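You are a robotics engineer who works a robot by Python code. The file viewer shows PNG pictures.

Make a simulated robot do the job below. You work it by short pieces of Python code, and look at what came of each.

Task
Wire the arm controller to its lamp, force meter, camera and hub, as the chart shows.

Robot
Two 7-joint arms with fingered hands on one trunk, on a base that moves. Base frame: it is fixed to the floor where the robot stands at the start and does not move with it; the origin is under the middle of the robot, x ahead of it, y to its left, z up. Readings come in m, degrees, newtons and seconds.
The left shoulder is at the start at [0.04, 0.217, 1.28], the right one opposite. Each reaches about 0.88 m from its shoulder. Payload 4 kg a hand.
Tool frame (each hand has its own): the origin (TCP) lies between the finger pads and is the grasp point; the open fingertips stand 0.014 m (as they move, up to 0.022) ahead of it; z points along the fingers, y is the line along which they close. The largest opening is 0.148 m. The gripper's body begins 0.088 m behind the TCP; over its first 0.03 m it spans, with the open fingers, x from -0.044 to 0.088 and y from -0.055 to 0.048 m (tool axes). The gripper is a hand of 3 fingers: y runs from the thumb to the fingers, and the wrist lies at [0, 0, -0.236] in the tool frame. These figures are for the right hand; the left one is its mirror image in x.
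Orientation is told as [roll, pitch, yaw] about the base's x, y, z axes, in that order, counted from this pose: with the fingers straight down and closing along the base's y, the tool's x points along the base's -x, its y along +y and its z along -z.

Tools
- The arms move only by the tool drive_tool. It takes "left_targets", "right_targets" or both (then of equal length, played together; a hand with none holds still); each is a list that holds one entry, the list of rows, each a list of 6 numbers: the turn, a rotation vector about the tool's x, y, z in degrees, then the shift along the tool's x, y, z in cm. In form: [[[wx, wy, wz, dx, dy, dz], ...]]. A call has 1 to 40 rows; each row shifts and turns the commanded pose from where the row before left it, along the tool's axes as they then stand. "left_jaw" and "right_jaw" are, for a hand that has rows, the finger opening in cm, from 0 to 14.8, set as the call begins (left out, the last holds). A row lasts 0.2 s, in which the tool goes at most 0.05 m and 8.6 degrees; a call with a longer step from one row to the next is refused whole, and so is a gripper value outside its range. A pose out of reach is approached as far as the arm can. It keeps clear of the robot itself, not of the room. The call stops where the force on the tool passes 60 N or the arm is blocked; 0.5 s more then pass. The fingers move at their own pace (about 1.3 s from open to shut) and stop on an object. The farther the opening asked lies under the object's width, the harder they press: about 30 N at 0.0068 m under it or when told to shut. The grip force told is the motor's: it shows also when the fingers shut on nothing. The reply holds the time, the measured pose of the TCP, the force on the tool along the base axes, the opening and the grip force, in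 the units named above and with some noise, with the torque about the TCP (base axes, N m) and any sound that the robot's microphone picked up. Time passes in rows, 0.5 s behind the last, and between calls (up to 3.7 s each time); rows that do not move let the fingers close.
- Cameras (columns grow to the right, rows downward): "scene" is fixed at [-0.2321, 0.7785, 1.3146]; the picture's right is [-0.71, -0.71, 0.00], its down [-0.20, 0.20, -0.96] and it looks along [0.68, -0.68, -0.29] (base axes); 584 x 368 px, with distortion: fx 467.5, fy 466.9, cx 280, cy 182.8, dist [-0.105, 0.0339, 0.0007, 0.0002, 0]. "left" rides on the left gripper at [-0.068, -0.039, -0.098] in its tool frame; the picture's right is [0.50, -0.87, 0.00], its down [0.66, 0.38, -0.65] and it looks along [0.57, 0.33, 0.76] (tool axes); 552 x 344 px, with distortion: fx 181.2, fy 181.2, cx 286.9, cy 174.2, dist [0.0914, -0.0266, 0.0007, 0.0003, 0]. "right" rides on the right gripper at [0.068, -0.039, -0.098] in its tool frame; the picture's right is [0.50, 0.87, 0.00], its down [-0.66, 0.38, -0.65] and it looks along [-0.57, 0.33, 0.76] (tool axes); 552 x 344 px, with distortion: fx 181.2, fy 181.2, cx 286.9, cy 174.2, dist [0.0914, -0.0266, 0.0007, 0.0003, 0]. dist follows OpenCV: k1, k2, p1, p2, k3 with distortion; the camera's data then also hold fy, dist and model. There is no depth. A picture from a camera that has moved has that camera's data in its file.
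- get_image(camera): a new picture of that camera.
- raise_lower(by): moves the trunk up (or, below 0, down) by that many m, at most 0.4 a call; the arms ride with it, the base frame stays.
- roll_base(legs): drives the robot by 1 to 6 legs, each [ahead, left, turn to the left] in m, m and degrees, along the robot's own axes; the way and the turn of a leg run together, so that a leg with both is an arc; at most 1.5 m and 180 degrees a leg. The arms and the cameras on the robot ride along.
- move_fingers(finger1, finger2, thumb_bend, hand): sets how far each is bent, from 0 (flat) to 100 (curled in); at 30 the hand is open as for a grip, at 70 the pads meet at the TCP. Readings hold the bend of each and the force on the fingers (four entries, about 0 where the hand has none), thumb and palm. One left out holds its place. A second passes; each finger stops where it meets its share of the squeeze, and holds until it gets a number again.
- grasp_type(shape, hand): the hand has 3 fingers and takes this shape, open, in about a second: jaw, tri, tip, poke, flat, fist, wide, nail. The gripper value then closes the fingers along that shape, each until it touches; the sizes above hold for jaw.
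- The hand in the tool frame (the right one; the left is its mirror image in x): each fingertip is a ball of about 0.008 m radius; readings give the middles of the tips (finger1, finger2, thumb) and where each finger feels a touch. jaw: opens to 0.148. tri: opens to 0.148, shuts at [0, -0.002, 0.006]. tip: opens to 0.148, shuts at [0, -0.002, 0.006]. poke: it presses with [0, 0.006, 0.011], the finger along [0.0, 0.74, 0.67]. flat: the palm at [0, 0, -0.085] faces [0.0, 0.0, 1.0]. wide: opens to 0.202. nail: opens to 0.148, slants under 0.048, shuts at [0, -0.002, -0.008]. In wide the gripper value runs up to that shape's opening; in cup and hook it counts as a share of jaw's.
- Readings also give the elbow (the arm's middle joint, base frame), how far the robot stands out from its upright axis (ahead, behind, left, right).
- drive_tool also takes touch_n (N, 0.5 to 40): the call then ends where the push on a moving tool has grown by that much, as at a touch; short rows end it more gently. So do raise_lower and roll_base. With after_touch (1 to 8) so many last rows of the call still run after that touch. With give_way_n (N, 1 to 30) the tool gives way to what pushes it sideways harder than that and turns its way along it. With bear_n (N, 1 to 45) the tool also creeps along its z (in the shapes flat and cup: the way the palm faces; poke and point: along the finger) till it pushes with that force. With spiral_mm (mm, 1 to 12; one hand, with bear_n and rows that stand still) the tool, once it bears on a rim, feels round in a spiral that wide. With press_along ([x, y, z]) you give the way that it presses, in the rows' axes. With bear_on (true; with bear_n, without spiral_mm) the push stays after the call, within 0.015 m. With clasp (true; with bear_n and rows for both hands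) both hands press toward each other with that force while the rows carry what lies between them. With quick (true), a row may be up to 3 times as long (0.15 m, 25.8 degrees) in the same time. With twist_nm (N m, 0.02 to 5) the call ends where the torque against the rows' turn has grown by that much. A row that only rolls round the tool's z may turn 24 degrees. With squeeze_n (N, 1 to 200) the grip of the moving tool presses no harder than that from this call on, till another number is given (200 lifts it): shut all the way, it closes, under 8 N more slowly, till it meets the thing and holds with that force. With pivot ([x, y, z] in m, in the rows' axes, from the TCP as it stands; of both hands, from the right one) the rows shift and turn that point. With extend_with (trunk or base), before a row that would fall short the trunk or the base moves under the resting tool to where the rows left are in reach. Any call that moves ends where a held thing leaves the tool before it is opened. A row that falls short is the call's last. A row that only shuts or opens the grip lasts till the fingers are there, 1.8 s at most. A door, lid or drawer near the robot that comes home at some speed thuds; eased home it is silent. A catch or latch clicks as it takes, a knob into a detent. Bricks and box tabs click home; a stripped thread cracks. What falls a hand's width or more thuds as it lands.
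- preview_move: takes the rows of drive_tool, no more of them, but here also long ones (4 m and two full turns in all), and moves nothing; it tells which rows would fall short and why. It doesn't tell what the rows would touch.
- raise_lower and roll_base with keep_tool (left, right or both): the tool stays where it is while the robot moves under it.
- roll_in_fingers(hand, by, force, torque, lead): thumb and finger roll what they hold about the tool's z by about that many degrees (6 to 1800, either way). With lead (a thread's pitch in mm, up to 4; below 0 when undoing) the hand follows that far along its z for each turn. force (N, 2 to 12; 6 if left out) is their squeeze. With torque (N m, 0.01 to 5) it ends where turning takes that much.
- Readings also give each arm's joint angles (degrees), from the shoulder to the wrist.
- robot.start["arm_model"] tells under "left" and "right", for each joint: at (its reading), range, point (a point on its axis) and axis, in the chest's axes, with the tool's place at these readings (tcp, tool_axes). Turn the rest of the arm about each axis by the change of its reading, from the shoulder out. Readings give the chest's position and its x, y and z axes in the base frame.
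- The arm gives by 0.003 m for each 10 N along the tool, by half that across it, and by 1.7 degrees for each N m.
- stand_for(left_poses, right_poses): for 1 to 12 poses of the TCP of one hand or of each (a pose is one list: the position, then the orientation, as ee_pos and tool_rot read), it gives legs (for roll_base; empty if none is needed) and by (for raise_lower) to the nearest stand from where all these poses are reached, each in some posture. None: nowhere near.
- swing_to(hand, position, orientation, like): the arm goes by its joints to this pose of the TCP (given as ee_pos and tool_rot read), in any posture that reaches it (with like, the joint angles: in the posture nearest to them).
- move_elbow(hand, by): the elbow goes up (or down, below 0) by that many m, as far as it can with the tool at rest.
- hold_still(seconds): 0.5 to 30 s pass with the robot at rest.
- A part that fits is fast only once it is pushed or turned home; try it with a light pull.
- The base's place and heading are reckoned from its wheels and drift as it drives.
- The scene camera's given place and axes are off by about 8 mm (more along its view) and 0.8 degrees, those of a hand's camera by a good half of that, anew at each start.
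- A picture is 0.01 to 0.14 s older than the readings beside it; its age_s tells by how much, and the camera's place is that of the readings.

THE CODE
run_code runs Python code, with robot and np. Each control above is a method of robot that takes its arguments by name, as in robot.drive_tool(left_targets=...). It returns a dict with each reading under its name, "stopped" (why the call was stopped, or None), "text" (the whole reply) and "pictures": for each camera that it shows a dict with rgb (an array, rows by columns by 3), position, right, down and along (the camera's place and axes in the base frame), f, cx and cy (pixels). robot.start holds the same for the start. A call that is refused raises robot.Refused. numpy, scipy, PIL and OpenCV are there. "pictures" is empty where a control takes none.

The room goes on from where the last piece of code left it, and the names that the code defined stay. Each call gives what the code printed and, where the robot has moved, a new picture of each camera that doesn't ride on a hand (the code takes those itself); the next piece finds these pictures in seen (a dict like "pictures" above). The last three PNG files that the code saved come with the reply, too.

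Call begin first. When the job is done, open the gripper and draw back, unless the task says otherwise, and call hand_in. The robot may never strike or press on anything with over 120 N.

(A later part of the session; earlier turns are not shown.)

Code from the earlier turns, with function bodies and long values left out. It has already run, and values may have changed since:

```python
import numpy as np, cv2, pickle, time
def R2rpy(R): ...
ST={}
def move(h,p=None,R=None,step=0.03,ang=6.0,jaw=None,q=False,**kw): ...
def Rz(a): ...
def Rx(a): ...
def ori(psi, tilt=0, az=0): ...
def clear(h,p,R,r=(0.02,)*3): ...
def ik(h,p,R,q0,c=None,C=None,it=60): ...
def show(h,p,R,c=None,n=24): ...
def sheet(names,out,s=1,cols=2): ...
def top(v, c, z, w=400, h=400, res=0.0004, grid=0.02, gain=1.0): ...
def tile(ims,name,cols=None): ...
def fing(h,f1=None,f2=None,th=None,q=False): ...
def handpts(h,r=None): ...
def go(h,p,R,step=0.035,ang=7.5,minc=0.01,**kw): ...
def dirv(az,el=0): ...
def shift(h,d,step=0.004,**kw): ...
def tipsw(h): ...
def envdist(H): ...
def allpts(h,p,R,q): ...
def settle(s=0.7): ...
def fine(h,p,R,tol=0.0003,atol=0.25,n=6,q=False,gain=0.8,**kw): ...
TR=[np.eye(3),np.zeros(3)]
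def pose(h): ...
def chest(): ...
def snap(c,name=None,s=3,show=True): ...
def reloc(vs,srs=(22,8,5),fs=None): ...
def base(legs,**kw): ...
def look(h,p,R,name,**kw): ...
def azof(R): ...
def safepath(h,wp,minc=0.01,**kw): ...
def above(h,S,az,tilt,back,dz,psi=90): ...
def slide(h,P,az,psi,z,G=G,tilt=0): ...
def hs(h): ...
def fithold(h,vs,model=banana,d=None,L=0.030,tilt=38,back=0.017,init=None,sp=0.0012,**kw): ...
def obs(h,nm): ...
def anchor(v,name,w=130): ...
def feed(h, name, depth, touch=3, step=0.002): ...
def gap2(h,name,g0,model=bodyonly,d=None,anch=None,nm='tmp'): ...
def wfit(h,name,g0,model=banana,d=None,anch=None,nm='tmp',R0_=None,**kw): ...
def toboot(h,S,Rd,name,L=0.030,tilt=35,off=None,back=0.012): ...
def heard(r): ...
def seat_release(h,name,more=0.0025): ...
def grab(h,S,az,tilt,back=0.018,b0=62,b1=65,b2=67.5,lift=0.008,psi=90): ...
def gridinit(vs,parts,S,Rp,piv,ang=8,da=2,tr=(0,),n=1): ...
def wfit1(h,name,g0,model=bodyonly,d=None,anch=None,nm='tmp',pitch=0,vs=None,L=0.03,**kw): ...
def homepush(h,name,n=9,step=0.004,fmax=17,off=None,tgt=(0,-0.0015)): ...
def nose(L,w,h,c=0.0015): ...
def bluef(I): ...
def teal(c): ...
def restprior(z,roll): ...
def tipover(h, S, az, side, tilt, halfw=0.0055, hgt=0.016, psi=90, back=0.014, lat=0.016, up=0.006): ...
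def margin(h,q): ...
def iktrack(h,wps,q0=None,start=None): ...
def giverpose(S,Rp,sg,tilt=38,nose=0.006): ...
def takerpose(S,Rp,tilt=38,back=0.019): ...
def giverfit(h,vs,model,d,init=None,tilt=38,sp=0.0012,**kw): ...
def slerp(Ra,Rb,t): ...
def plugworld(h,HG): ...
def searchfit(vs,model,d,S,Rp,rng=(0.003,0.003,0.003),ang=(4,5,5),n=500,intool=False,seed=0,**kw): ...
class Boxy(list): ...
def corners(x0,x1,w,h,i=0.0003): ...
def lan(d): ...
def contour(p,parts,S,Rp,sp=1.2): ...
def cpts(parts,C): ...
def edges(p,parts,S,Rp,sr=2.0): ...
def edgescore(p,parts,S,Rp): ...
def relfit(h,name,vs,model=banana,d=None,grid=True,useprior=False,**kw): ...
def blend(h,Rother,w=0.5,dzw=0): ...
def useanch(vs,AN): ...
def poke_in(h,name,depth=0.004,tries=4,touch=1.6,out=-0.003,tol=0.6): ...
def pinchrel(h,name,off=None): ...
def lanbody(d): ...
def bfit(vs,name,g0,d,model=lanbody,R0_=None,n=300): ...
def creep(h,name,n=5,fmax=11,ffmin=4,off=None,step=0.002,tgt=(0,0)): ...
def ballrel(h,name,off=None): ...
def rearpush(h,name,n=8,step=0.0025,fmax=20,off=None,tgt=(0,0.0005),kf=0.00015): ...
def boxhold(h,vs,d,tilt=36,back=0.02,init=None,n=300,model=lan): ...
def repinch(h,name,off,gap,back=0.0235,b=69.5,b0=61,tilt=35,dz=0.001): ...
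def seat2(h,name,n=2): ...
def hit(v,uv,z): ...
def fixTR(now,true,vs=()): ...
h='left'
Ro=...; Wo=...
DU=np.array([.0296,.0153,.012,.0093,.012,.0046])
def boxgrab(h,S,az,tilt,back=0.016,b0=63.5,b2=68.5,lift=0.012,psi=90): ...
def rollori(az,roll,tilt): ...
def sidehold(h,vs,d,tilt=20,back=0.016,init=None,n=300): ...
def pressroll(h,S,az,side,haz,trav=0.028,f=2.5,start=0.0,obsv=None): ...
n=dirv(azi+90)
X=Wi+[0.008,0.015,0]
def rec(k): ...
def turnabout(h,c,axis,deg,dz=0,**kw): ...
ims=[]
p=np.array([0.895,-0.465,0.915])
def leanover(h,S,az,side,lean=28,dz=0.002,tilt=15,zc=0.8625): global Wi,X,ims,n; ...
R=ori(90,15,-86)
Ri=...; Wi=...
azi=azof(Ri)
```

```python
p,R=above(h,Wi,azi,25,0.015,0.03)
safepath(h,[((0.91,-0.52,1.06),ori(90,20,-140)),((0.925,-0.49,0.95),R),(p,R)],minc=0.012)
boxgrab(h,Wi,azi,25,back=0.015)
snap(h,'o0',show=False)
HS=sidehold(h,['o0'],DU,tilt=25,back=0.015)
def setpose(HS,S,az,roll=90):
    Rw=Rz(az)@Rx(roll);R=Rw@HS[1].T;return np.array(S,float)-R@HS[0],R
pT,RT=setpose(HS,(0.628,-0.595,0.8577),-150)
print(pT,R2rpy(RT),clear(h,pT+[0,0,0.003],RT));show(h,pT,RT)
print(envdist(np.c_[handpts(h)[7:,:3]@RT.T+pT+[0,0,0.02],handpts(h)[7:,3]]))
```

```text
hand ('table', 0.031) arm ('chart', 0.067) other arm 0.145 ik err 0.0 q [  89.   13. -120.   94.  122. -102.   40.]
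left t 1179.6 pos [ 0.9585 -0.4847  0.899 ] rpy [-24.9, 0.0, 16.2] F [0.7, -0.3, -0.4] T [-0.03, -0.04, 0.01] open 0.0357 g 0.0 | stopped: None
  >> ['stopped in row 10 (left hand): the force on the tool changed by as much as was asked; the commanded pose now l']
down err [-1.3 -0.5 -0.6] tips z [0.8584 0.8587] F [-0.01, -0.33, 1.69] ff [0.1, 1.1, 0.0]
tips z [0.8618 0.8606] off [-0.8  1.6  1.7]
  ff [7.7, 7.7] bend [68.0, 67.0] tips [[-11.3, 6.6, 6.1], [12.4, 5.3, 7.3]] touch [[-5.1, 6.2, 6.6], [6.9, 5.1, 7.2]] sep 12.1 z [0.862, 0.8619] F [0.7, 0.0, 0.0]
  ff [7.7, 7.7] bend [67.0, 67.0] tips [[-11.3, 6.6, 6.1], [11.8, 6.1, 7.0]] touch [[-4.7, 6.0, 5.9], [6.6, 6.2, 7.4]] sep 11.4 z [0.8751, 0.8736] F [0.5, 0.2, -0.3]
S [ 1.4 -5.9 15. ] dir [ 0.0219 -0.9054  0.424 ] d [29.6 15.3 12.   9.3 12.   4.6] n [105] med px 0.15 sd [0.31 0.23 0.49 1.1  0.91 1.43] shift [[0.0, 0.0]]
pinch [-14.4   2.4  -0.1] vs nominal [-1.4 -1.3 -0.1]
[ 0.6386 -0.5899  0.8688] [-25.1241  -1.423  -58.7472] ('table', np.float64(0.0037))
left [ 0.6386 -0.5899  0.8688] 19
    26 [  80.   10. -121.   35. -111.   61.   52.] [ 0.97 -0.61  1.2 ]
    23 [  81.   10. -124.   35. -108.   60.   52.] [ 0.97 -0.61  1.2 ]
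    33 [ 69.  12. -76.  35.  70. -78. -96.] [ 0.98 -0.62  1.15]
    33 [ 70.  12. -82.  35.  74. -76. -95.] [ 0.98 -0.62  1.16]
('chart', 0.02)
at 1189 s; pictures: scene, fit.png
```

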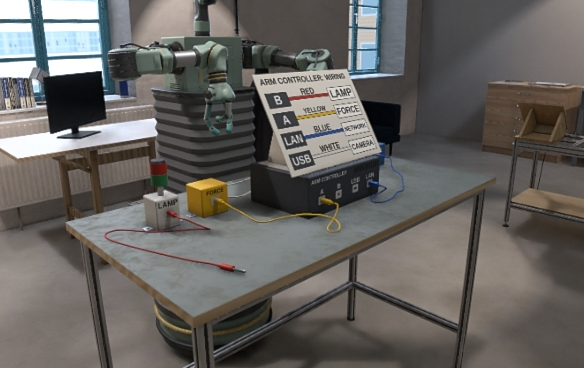

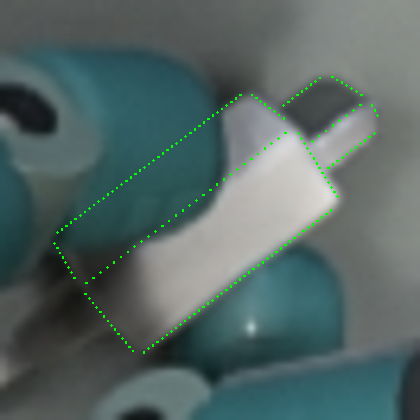

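```python
pT,RT=setpose(HS,(0.628,-0.600,0.8577),-155)
wp=[(pose(h)[0]+[0,-0.005,0.04],pose(h)[1]),((0.90,-0.55,1.02),ori(90,25,-130)),((0.78,-0.585,1.03),RT),((0.68,-0.60,1.02),RT),(pT+[0.005,-0.005,0.09],RT),(pT+[0,0,0.03],RT)]
safepath(h,wp,minc=0.01,step=0.015,ang=5);settle(0.5);hs(h)
snap(h,'o1',show=False);print(ST[h+'_joint angles'],ST[h+'_elbow'])
safepath('right',[((0.93,-0.33,1.05),ori(90,10,-180))],minc=0.015);settle(0.5);snap('right','o2',show=False)
sheet(['o1','o2'],'s.png',1.5)
```

```text
hand ('cam', 0.018) arm ('chart', 0.008) other arm 0.147 ik err 0.0002 q [ 75.  18. -91.  45.  81. -76. -96.]
every row is in reach
left fingertips at the last pose, as now bent (base frame): [[0.677, -0.602, 0.893], [0.666, -0.582, 0.891], [0.706, -0.574, 0.923]]
Traceback (most recent call last):
  File "code191", line 4, in <module>
    safepath(h,wp,minc=0.01,step=0.015,ang=5);settle(0.5);hs(h)
    ~~~~~~~~^^^^^^^^^^^^^^^^^^^^^^^^^^^^^^^^^
  File "code55", line 10, in safepath
    if c<minc or 'every row' not in r['text']: print(r['text']);raise Exception('unsafe path')
                                                                ^^^^^^^^^^^^^^^^^^^^^^^^^^^^^^
Exception: unsafe path
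at 1189 s; pictures: scene
```

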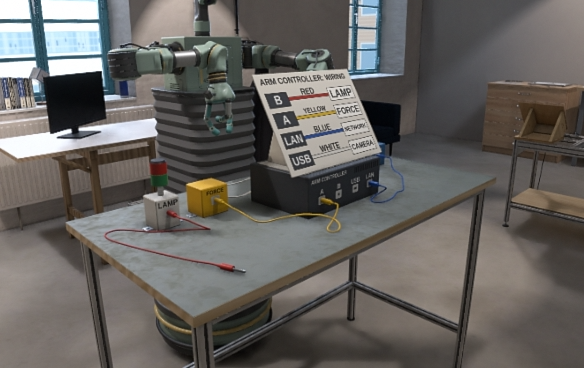

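```python
pT,RT=setpose(HS,(0.630,-0.600,0.8577),-165);_,RT2=setpose(HS,(0.630,-0.600,0.8577),-182)
wp=[(pose(h)[0]+[0,-0.005,0.04],pose(h)[1]),((0.90,-0.55,1.02),ori(90,25,-130)),((0.78,-0.585,1.035),RT2),((0.68,-0.605,1.025),RT2),(pT+[0.005,-0.005,0.09],RT2),(pT+[0,0,0.03],RT)]
safepath(h,wp,minc=0.015,step=0.015,ang=5);settle(0.5);hs(h)
snap(h,'o1',show=False);print(ST[h+'_joint angles'],ST[h+'_elbow'])
safepath('right',[((0.93,-0.30,1.05),ori(90,10,-180))],minc=0.015);settle(0.5);snap('right','o2',show=False)
sheet(['o1','o2'],'s.png',1.5)
```

```text
hand ('cam', 0.019) arm ('chart', 0.038) other arm 0.147 ik err 0.0002 q [  74.   22.  -87.   51.   79.  -74. -106.]
left t 1198.9 pos [ 0.6703 -0.5946  0.9005] rpy [-25.5, -1.6, -73.0] F [-0.6, 0.4, -0.4] T [-0.03, 0.06, -0.03] open 0.0359 g 8.0 | stopped: None
  ff [7.8, 7.8] bend [68.0, 67.0] tips [[-11.3, 6.6, 6.1], [11.8, 6.1, 7.0]] touch [[-5.1, 6.1, 5.9], [6.6, 5.7, 7.3]] sep 11.8 z [0.8927, 0.8913] F [0.6, -0.2, -0.6]
[74.0, 23.0, -89.3, 53.4, 78.8, -73.2, -102.8] [1.0161, -0.6824, 1.1865]
hand ('chart', 0.122) arm ('rib', 0.162) other arm 0.222 ik err 0.0 q [  90.   23.  -90.  117.  116. -110.  -51.]
right t 1201.5 pos [ 0.9573 -0.2942  1.0513] rpy [-10.1, 0.0, -89.2] F [-0.4, 0.3, 0.5] T [-0.01, -0.01, -0.01] open 0.0372 g 0.1 | stopped: None
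at 1202 s; pictures: scene, s.png
```

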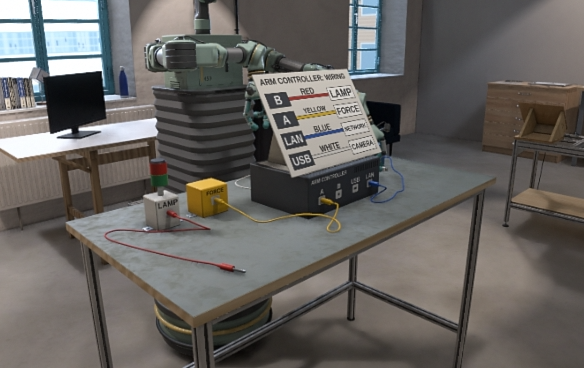

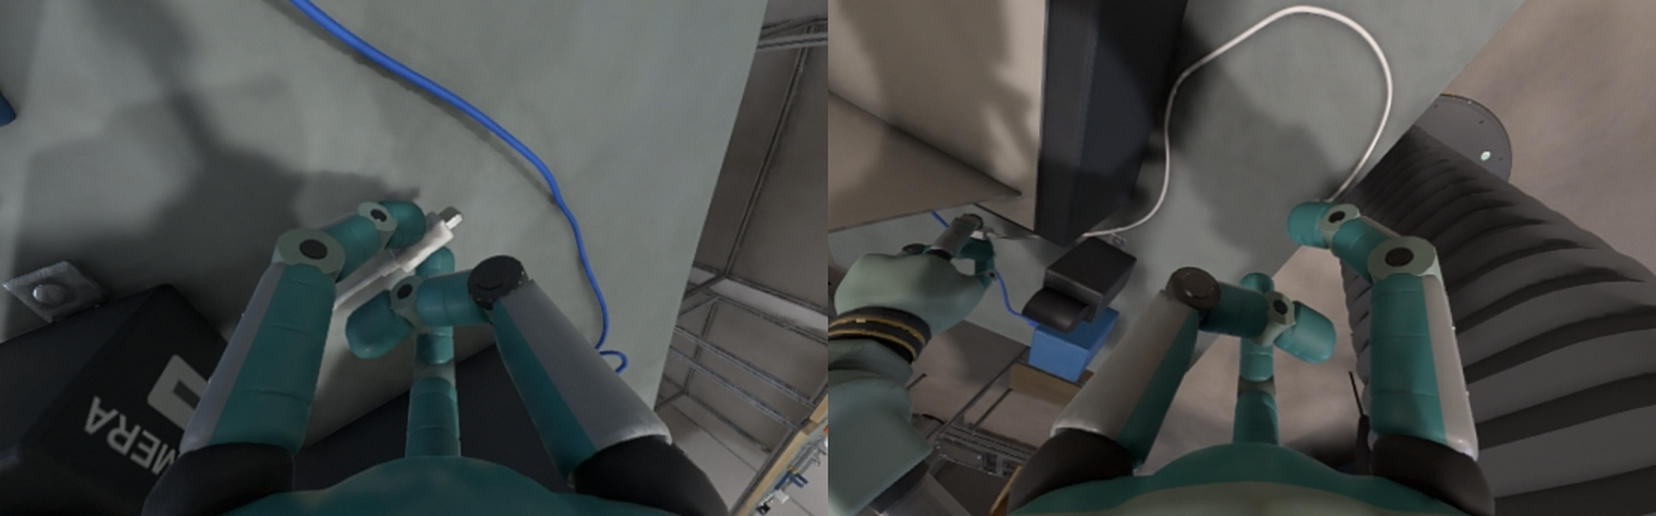

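```python
def setdown(h,pT,RT):
    move(h,pT+[0,0,0.008],RT,step=0.006,q=True);settle(0.5)
    shift(h,[0,0,-0.013],step=0.0012,touch_n=1.5,q=True);settle(0.5);hs(h)
    fing(h,62,62,q=True);shift(h,[0,0,0.03],step=0.006,q=True);settle(0.5)
setdown(h,pT,RT);snap(h,'o3',show=False)
safepath('right',[((0.95,-0.05,1.05),ori(90,10,-180))],minc=0.015)
wp=[(pT+[0.005,-0.005,0.09],RT2),((0.68,-0.605,1.025),RT2),((0.78,-0.585,1.035),RT2),((0.90,-0.50,1.02),ori(90,20,-130)),((0.945,-0.31,0.93),ori(90,15,-90))]
safepath(h,wp,minc=0.015);settle(0.5);snap(h,'o4',show=False)
sheet(['o3','o4'],'s.png',1.5)
Wo,Ro,_=searchfit(['o4'],lan,DU,Wo,Ro,rng=(0.004,0.003,0.005),ang=(1,10,1),n=400,prior=restprior(0.8577,1));azo=azof(Ro);print(Wo,azo)
```

```text
>> ['stopped in row 8 (left hand): the force on the tool changed by as much as was asked; the commanded pose now li']
  ff [7.9, 8.2] bend [68.0, 67.0] tips [[-11.3, 6.6, 6.1], [12.0, 4.8, 6.8]] touch [[-5.3, 6.4, 6.8], [6.8, 5.2, 5.8]] sep 12.2 z [0.861, 0.8622] F [0.7, 0.5, 0.1]
hand ('chart', 0.124) arm ('rib', 0.164) other arm 0.246 ik err 0.0 q [  84.   64.  -82.  126.  115. -107.  -85.]
right t 1213.6 pos [ 0.9761 -0.0426  1.0506] rpy [-10.1, -0.1, -89.7] F [-0.3, -0.6, 0.3] T [-0.02, 0.0, 0.04] open 0.0373 g 0.0 | stopped: None
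hand ('cam', 0.019) arm ('chart', 0.038) other arm 0.094 ik err 0.0002 q [  89.   -6. -113.   86.  122.  -99.   33.]
left t 1220.3 pos [ 0.9722 -0.3056  0.9298] rpy [-15.3, -0.1, 1.1] F [0.0, -0.1, -0.4] T [-0.03, 0.02, -0.01] open 0.0364 g 0.1 | stopped: None
S [ 978.4 -345.7  857.7] dir [-0.5726 -0.8198 -0.0017] d [29.6 15.3 12.   9.3 12.   4.6] n [87] med px 0.13 sd [0.15 0.16 0.49 0.52 0.37 0.55] shift [[-0.0, -0.0]]
[ 0.9784 -0.3457  0.8577] -124.93333315078942
at 1221 s; pictures: scene, s.png, fit.png
```

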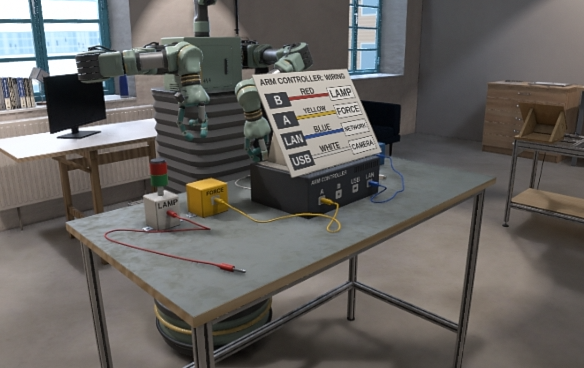

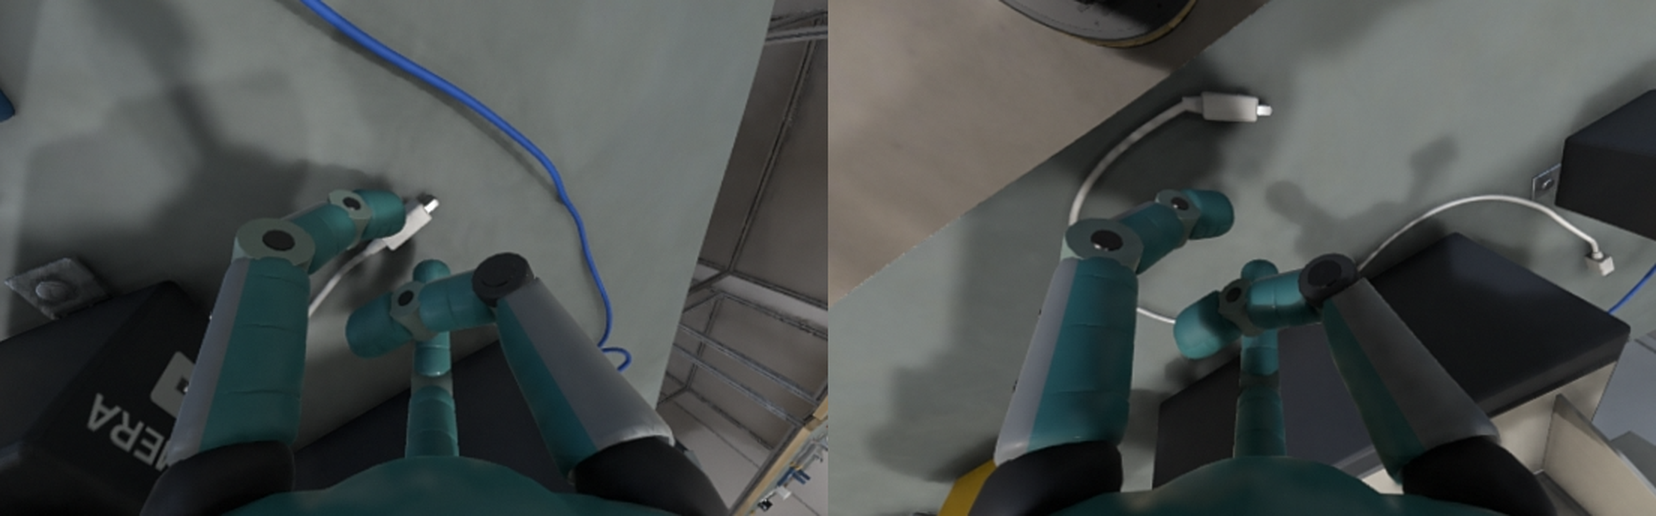

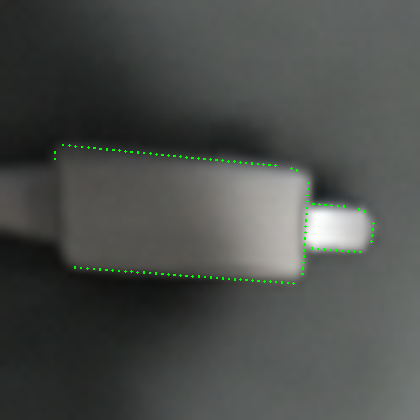

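```python
p,R=above(h,Wo,azo,22,0.015,0.03)
safepath(h,[(p,R)],minc=0.012);settle(0.5);snap(h,'o5',show=False)
Wo,Ro,_=searchfit(['o4','o5'],lan,DU,Wo,Ro,rng=(0.002,0.001,0.002),ang=(1,3,1),n=100,prior=restprior(0.8577,1));azo=azof(Ro);print(Wo,azo)
boxgrab(h,Wo,azo,22,back=0.015)
snap(h,'o6',show=False)
HS=sidehold(h,['o6'],DU,tilt=22,back=0.015)
```

```text
hand ('table', 0.031) arm ('chart', 0.125) other arm 0.094 ik err 0.0002 q [  88.   -6. -118.  104.  108. -102.   21.]
left t 1222.7 pos [ 1.008  -0.3299  0.8993] rpy [-21.7, 0.2, -34.5] F [-0.2, 0.3, 0.5] T [0.0, 0.02, 0.02] open 0.0361 g 0.2 | stopped: None
S [ 978.6 -346.   857.6] dir [-0.5699 -0.8217 -0.0031] d [29.6 15.3 12.   9.3 12.   4.6] n [87, 76] med px 0.17 sd [0.42 0.42 0.46 0.49 0.32 0.52] shift [[-0.1, 0.5], [-0.4, -0.5]]
[ 0.9786 -0.346   0.8576] -124.74180270906314
  >> ['stopped in row 10 (left hand): the force on the tool changed by as much as was asked; the commanded pose now l']
down err [ 1.5 -1.3 -0.1] tips z [0.8593 0.8592] F [0.07, -0.01, 0.75] ff [0.0, 0.1, 0.1]
tips z [0.8593 0.8592] off [ 1.5 -1.3 -0.1]
  ff [8.3, 8.2] bend [68.0, 67.0] tips [[-11.4, 4.4, 5.4], [12.0, 6.0, 6.1]] touch [[-5.8, 4.9, 6.1], [5.9, 6.4, 7.0]] sep 11.8 z [0.861, 0.8596] F [-0.5, 0.5, 0.3]
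  ff [8.2, 8.0] bend [68.0, 67.0] tips [[-11.4, 4.4, 5.4], [12.0, 6.0, 6.1]] touch [[-4.8, 5.3, 6.0], [7.1, 5.6, 5.9]] sep 11.9 z [0.8743, 0.8743] F [0.7, 0.2, -1.0]
S [ 2.1 -7.8 14.7] dir [ 0.0573 -0.9185  0.3913] d [29.6 15.3 12.   9.3 12.   4.6] n [114] med px 0.19 sd [0.39 0.25 0.62 1.24 1.17 1.52] shift [[0.0, 0.0]]
pinch [-15.7   2.8  -0.2] vs nominal [ 4.1 -3.3 -1.1]
at 1232 s; pictures: scene, fit.png
```

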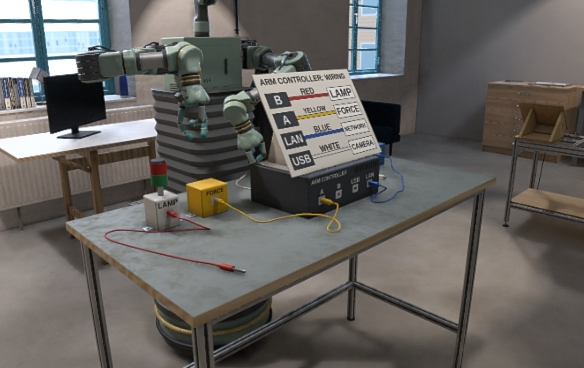

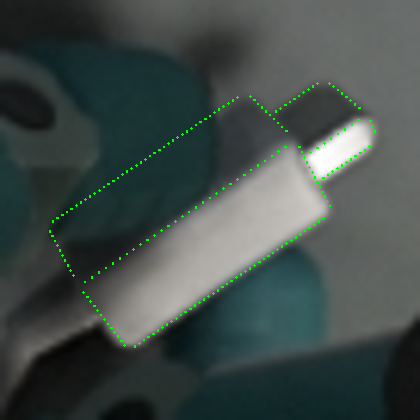

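```python
W1f,R1f,_=searchfit(['o3'],lan,DU,np.array([0.63,-0.60,0.8577]),Rz(-165)@Rx(90),rng=(0.004,0.003,0.004),ang=(1,8,1),n=400,prior=restprior(0.8577,1));print(W1f,azof(R1f))
blue=np.array([(0.51,-0.52),(0.54,-0.59),(0.57,-0.62),(0.60,-0.645),(0.63,-0.672),(0.66,-0.71)])
res=[];q0=np.array([74.0,23.0,-89.3,53.4,78.8,-73.2,-102.8])
for x in(0.64,0.65,0.66,0.67,0.68,0.69):
  for y in(-0.53,-0.545,-0.56,-0.635,-0.645,-0.655):
    for az in(-190,-175,-160,-145,-130,-115,-100):
      S=np.array([x,y,0.8577]);p,R=setpose(HS,S,az)
      pts=S[:2]+np.outer([0.009,-0.005,-0.03],dirv(az)[:2]);w1=W1f[:2]+np.outer([0.009,-0.005,-0.03,-0.06],R1f[:2,0])
      db=np.linalg.norm(pts[:,None]-blue[None],axis=2).min();dw=np.linalg.norm(pts[:,None]-w1[None],axis=2).min()
      if db<0.03 or dw<0.036: continue
      q,e,el=ik(h,p,R,q0,it=30)
      if e>1e-3: continue
      A=allpts(h,p+[0,0,0.02],R,q);A=A[A[:,2]>0.905];c1=envdist(A)
      pg,Rg=above(h,S,az-180,35,-0.005,0.0);H=handpts(h);A=np.c_[H[:,:3]@Rg.T+pg,H[:,3]];c2=envdist(A[A[:,2]>0.905])
      res.append((min(c1[1],c2[1]),x,y,az,c1,c2,round(db,3),round(dw,3),q[3].round()))
res.sort(key=lambda r:-r[0])
for r in res[:12]: print(r)
```

```text
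S [ 633.3 -600.2  857.7] dir [-0.9551 -0.2961 -0.0008] d [29.6 15.3 12.   9.3 12.   4.6] n [82] med px 0.14 sd [0.17 0.22 0.46 0.82 0.54 0.56] shift [[-0.0, 0.0]]
[ 0.6333 -0.6002  0.8577] -162.77487542190076
(0.017, 0.65, -0.645, -190, ('cam', 0.017), ('table', 0.047), np.float64(0.031), np.float64(0.044), np.float64(49.0))
(0.014, 0.67, -0.655, -190, ('cam', 0.014), ('table', 0.047), np.float64(0.036), np.float64(0.059), np.float64(58.0))
(0.011, 0.66, -0.645, -190, ('cam', 0.011), ('table', 0.047), np.float64(0.036), np.float64(0.047), np.float64(54.0))
(0.009, 0.68, -0.655, -190, ('hub', 0.009), ('table', 0.047), np.float64(0.045), np.float64(0.063), np.float64(62.0))
(0.008, 0.68, -0.655, -100, ('cam', 0.008), ('hplug', 0.013), np.float64(0.049), np.float64(0.041), np.float64(25.0))
(0.005, 0.67, -0.645, -190, ('cam', 0.005), ('table', 0.047), np.float64(0.042), np.float64(0.05), np.float64(59.0))
(0.005, 0.67, -0.655, -115, ('cam', 0.005), ('hplug', 0.014), np.float64(0.037), np.float64(0.042), np.float64(39.0))
(0.004, 0.66, -0.635, -190, ('cam', 0.004), ('table', 0.047), np.float64(0.044), np.float64(0.037), np.float64(55.0))
(0.001, 0.65, -0.635, -175, ('cam', 0.001), ('table', 0.047), np.float64(0.038), np.float64(0.037), np.float64(54.0))
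(0.001, 0.68, -0.645, -190, ('cam', 0.001), ('table', 0.047), np.float64(0.05), np.float64(0.053), np.float64(63.0))
(-0.0, 0.64, -0.545, -175, ('cam', 0.006), ('ctrl', -0.0), np.float64(0.096), np.float64(0.045), np.float64(51.0))
(0.0, 0.69, -0.655, -100, ('cam', 0.0), ('hplug', 0.013), np.float64(0.054), np.float64(0.043), np.float64(35.0))
at 1232 s; pictures: fit.png
```

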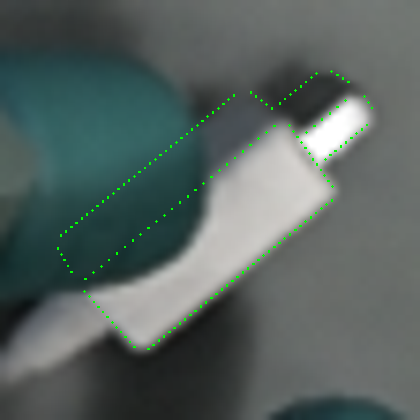

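```python
pT,RT=setpose(HS,(0.660,-0.652,0.8577),-185);_,RT2=setpose(HS,(0.630,-0.600,0.8577),-182)
wp=[(pose(h)[0]+[-0.015,-0.02,0.03],pose(h)[1]),((0.92,-0.47,0.95),ori(90,22,-125)),((0.89,-0.55,1.02),ori(90,22,-140)),((0.78,-0.585,1.035),RT2),((0.67,-0.605,1.025),RT2),((0.645,-0.605,0.94),RT2),(pT+[-0.01,0,0.05],RT),(pT+[0,0,0.03],RT)]
safepath(h,wp,minc=0.012,step=0.015,ang=5);settle(0.5);hs(h)
snap(h,'o7',show=False)
safepath('right',[((0.93,-0.33,1.05),ori(90,10,-180))],minc=0.015);settle(0.5);snap('right','o8',show=False)
sheet(['o7','o8'],'s.png',1.5)
```

```text
hand ('cam', 0.014) arm ('chart', 0.072) other arm 0.115 ik err 0.0002 q [  74.   36.  -89.   59.   94.  -62. -136.]
left t 1242.9 pos [ 0.7039 -0.6537  0.8984] rpy [-22.4, 4.0, -90.8] F [0.3, 1.2, 0.8] T [-0.02, -0.02, 0.01] open 0.0362 g 7.9 | stopped: None
  ff [8.2, 8.1] bend [68.0, 67.0] tips [[-11.4, 4.4, 5.4], [12.0, 6.0, 6.1]] touch [[-4.7, 4.4, 6.3], [7.4, 5.8, 5.9]] sep 12.2 z [0.8899, 0.8905] F [-0.1, 0.6, -1.5]
hand ('chart', 0.122) arm ('rib', 0.162) other arm 0.268 ik err 0.0 q [  92.   18.  -92.  114.  116. -108.  -50.]
right t 1246.8 pos [ 0.9581 -0.3266  1.0473] rpy [-10.0, 0.0, -89.7] F [0.6, -0.2, -0.2] T [0.02, 0.01, 0.02] open 0.0375 g 0.0 | stopped: None
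at 1247 s; pictures: scene, s.png
```

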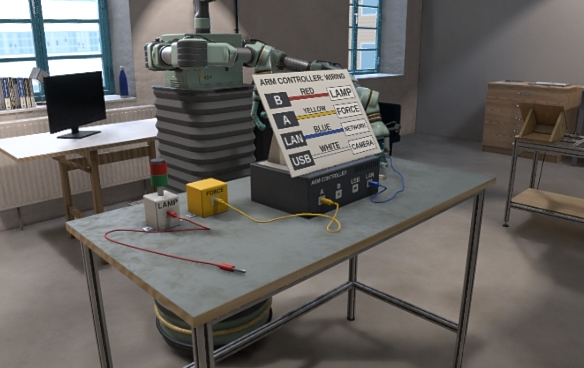

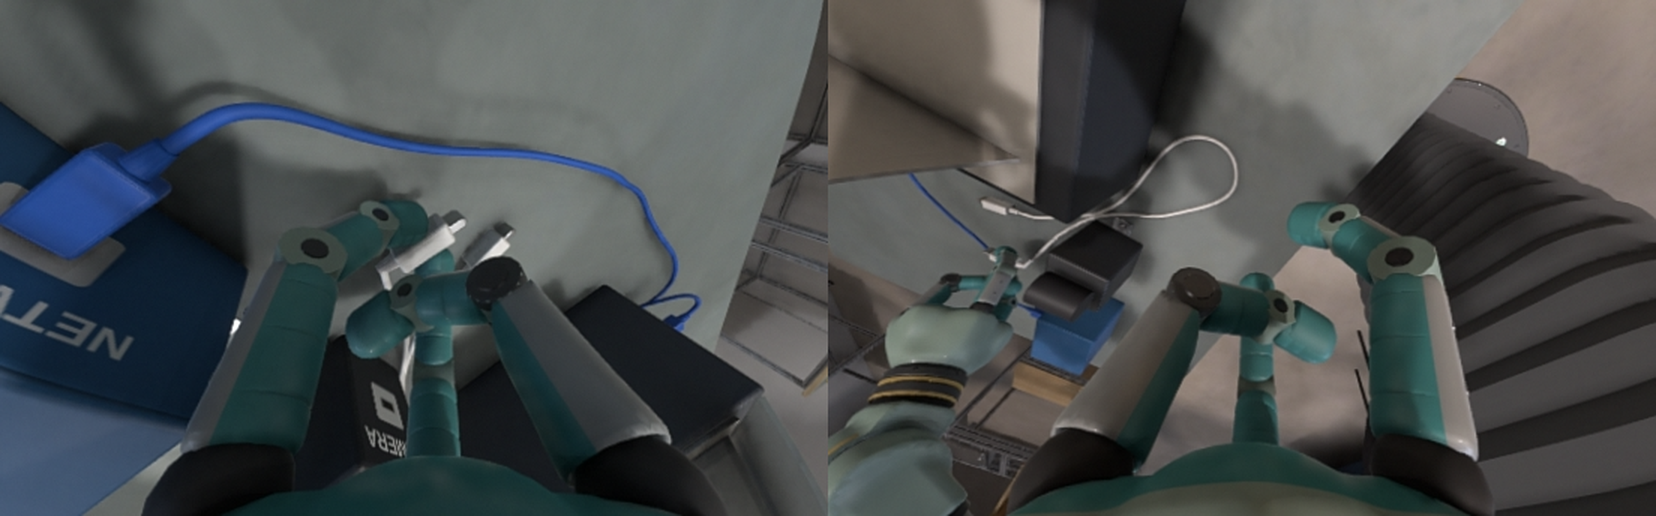

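```python
setdown(h,pT,RT);snap(h,'o9',show=False)
wp=[(pT+[-0.02,0.0,0.07],RT),((0.66,-0.63,1.03),RT2)]
safepath(h,wp,minc=0.008);settle(0.5);snap(h,'o10',show=False)
sheet(['o9','o10'],'s.png',1.5)
tile([top(v,(0.68,-0.60),0.856,500,500,0.0005,gain=1.2) for v in('o9','o10')],'t.png')
safepath(h,[((0.78,-0.60,1.06),RT2),((0.91,-0.59,1.07),ori(110,20,180))],minc=0.012)
safepath('right',[((0.91,-0.10,1.07),ori(70,20,180))],minc=0.015)
print(ST['stands out'],ST['left_elbow'],ST['right_elbow'],ST['robot x, y, heading'],chest()[0])
```

```text
>> ['stopped in row 11 (left hand): the force on the tool changed by as much as was asked; the commanded pose now l']
  ff [8.3, 8.4] bend [68.0, 67.0] tips [[-9.8, 5.0, 6.2], [12.0, 6.0, 6.1]] touch [[-4.8, 5.3, 6.0], [6.3, 5.6, 5.6]] sep 11.1 z [0.8586, 0.8597] F [-0.8, 0.9, 0.7]
hand ('cam', 0.015) arm ('cam', 0.079) other arm 0.252 ik err 0.0001 q [  86.   36.  -89.   66.  100.  -78. -122.]
left t 1258.1 pos [ 0.6888 -0.6287  1.0295] rpy [-23.0, 3.7, -88.5] F [-0.3, 0.2, -0.7] T [0.0, 0.0, -0.01] open 0.0362 g 0.1 | stopped: None
hand ('cam', 0.043) arm ('chart', 0.097) other arm 0.138 ik err 0.0001 q [ 100.   54. -101.  131.  102.  -96.  -51.]
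left t 1261.2 pos [ 0.9409 -0.5815  1.0708] rpy [-18.6, 6.8, -70.4] F [-0.1, -0.7, -0.1] T [0.0, -0.01, 0.0] open 0.0359 g 0.0 | stopped: None
hand ('chart', 0.114) arm ('rib', 0.164) other arm 0.161 ik err 0.0 q [  89.   57.  -86.  128.  106. -104.  -57.]
right t 1264.2 pos [ 0.934  -0.0959  1.0703] rpy [-18.8, -7.0, -108.2] F [0.5, 1.6, 0.5] T [0.04, 0.03, 0.03] open 0.0372 g 0.0 | stopped: None
[0.488, 0.276, 0.564, 0.573] [1.1158, -0.8419, 1.3222] [1.1377, 0.1603, 1.2819] [1.3962, -0.3517, 179.5] [ 1.3617 -0.3589  1.2786]
at 1264 s; pictures: scene, s.png, t.png
```

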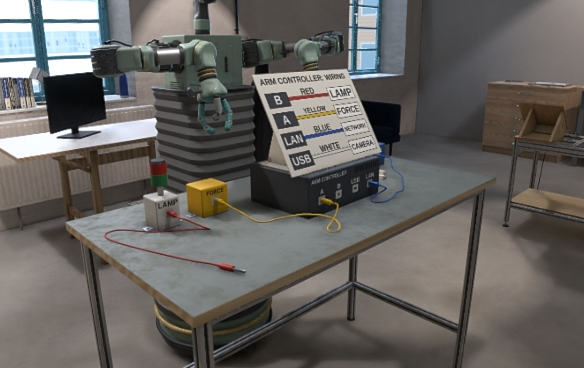

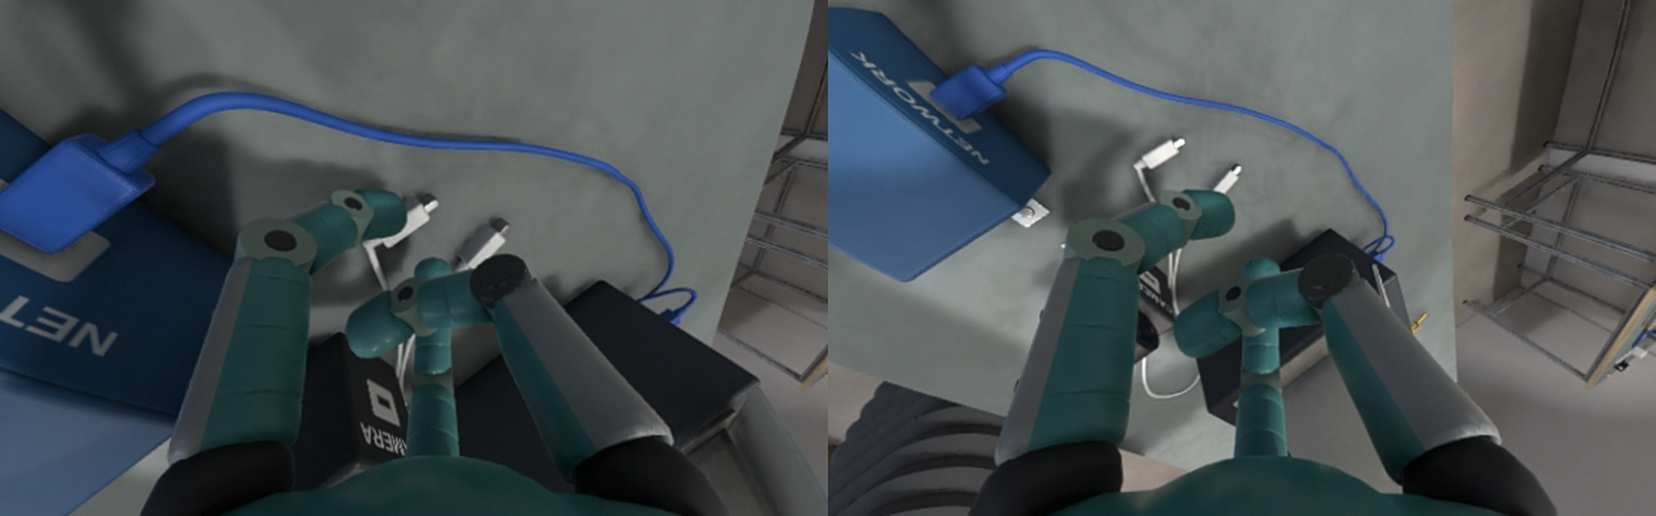

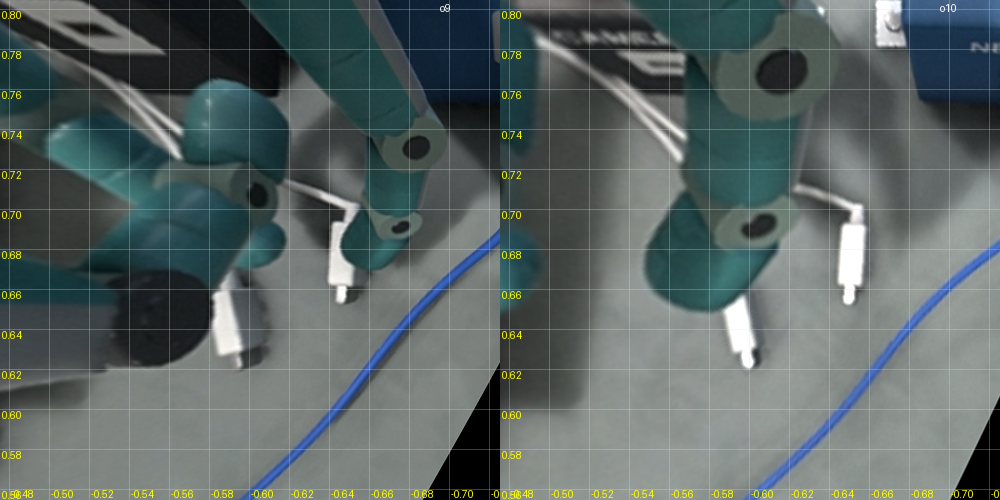

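```python
def tb():
    c,C=chest();print('  true',c[:2].round(3),round(azof(C),1))
base([[-0.05,-0.73,1.4]]);tb()
base([[0,-0.66,90]]);tb()
base([[0,-0.59,0]]);tb()
snap('left','g4',show=False);snap('right','g5',show=False)
tile([top(v,(0.6,0.25),0.85,500,500,0.001,grid=0.05,gain=1.1) for v in('g4','g5')],'t.png')
```

```text
base [1.4496, 0.3619, 179.9] None [0.487, 0.276, 0.564, 0.573]
  true [1.421 0.353] 179.4
base [1.0305, 0.787, -91.0] None [0.487, 0.276, 0.564, 0.573]
  >> ['cut short: leg 1']
  true [1.012 0.775] -91.3
base [0.4451, 0.7952, -91.3] None [0.487, 0.276, 0.564, 0.573]
  true [0.425 0.785] -91.7
at 1278 s; pictures: scene, t.png
```

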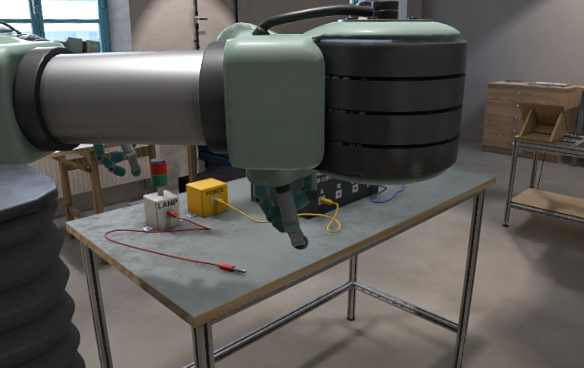

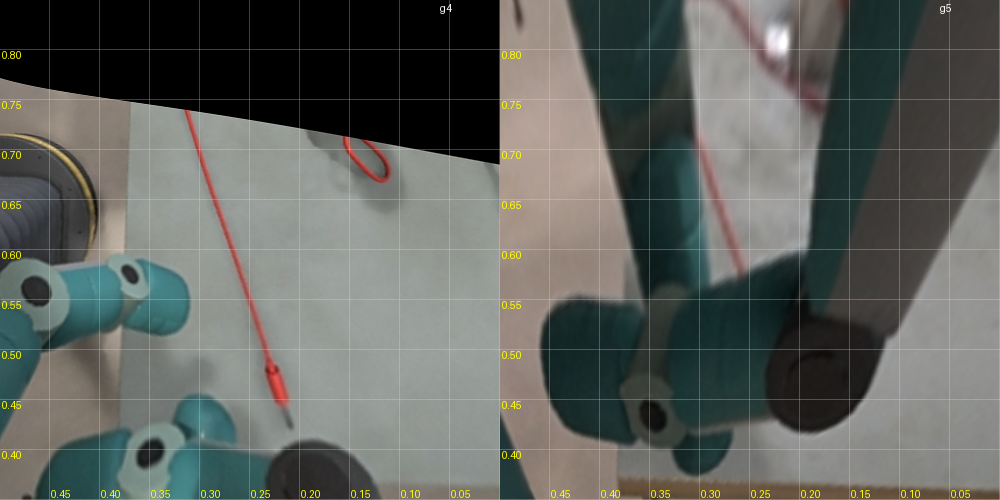

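```python
TR[1]=TR[1]+np.array([0.025,0.002,0]);tb()
base([[0,-0.05,0],[0,-0.66,91.5]]);tb()
base([[0,-0.62,0]]);tb()
look('left',(0.47,-0.10,1.05),ori(150,25,-10),'l2',q=True)
look('right',(0.47,-0.42,1.03),ori(30,25,10),'l3',q=True)
sheet(['l2','l3'],'s.png',1.5)
reloc(['l2','l3'],srs=(40,22,8,5));tb()
```

```text
true [0.45  0.787] -91.7
base [-0.0185, 0.3672, 1.1] None [0.487, 0.276, 0.565, 0.572]
  >> ['cut short: leg 2']
  true [-0.014  0.373] 0.8
base [-0.0076, -0.2657, 1.3] None [0.487, 0.276, 0.563, 0.574]
  true [-0.004 -0.262] 0.9
12 corr mm,deg [ 5.86 14.55 -0.35  1.31] med px 0.22
11 corr mm,deg [-0.81 -0.19 -0.03  0.26] med px 0.08
11 corr mm,deg [-0.02 -0.01  0.    0.01] med px 0.07
11 corr mm,deg [ 0. -0.  0. -0.] med px 0.07
  true [ 0.002 -0.263] 2.4
at 1292 s; pictures: scene, s.png
```

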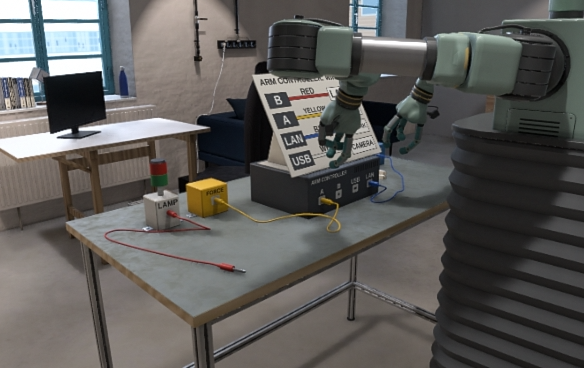

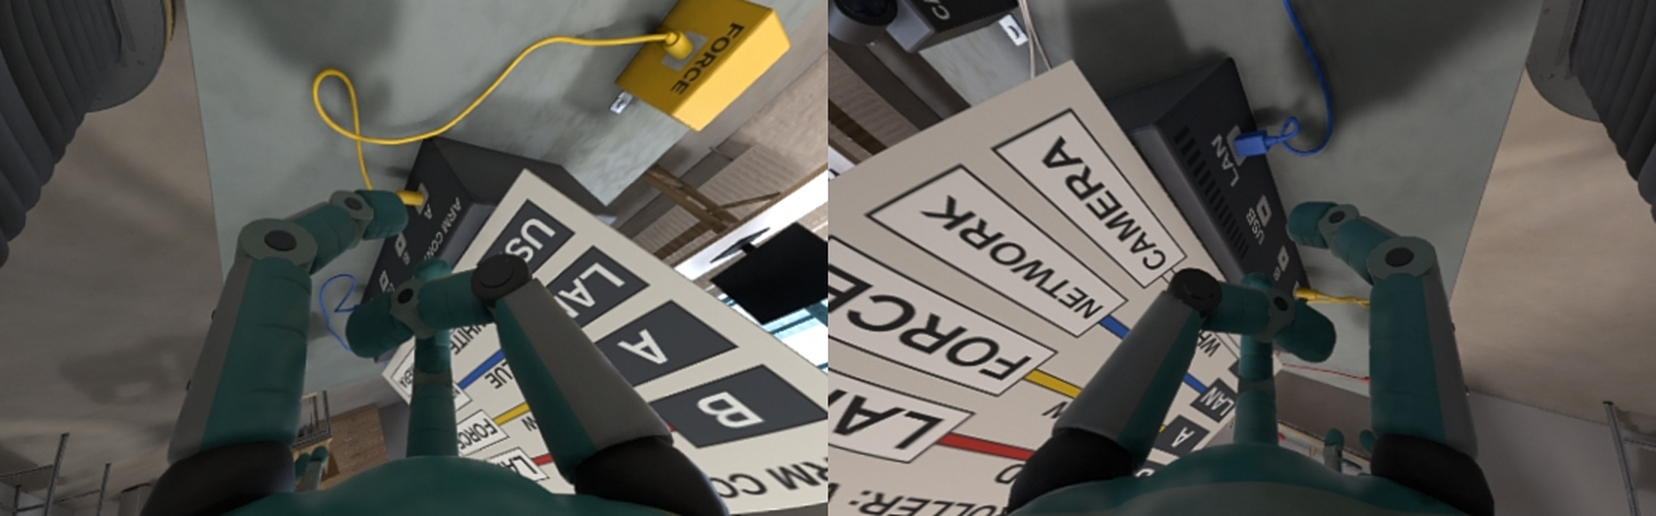

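```python
go('right',(0.45,-0.50,1.07),ori(70,20,0),q=True)
base([[0,0,-3.0],[0,-0.49,0]]);tb()
look('left',(0.47,-0.36,1.05),ori(120,25,0),'l4',q=True)
look('left',(0.47,-0.44,1.04),ori(60,25,0),'l5',q=True)
reloc(['l4','l5']);tb()
look('left',(0.55,-0.64,0.96),ori(90,20,0),'p0',q=True)
look('left',(0.60,-0.66,0.94),ori(110,20,0),'p1',q=True)
sheet(['p0','p1'],'s.png',1.5)
tile([top(v,(0.66,-0.60),0.856,500,500,0.0004,gain=1.2) for v in('p0','p1')],'t.png')
```

```text
base [-0.0219, -0.7732, -1.4] None [0.502, 0.276, 0.514, 0.578]
  true [-0.004 -0.773] -0.3
10 corr mm,deg [ 2.36  0.79  0.87 -0.36] med px 0.08
10 corr mm,deg [-0.12  0.06  0.07  0.01] med px 0.08
10 corr mm,deg [-0.01 -0.    0.01  0.  ] med px 0.08
  true [-0.007 -0.766] -0.7
at 1309 s; pictures: scene, s.png, t.png
```

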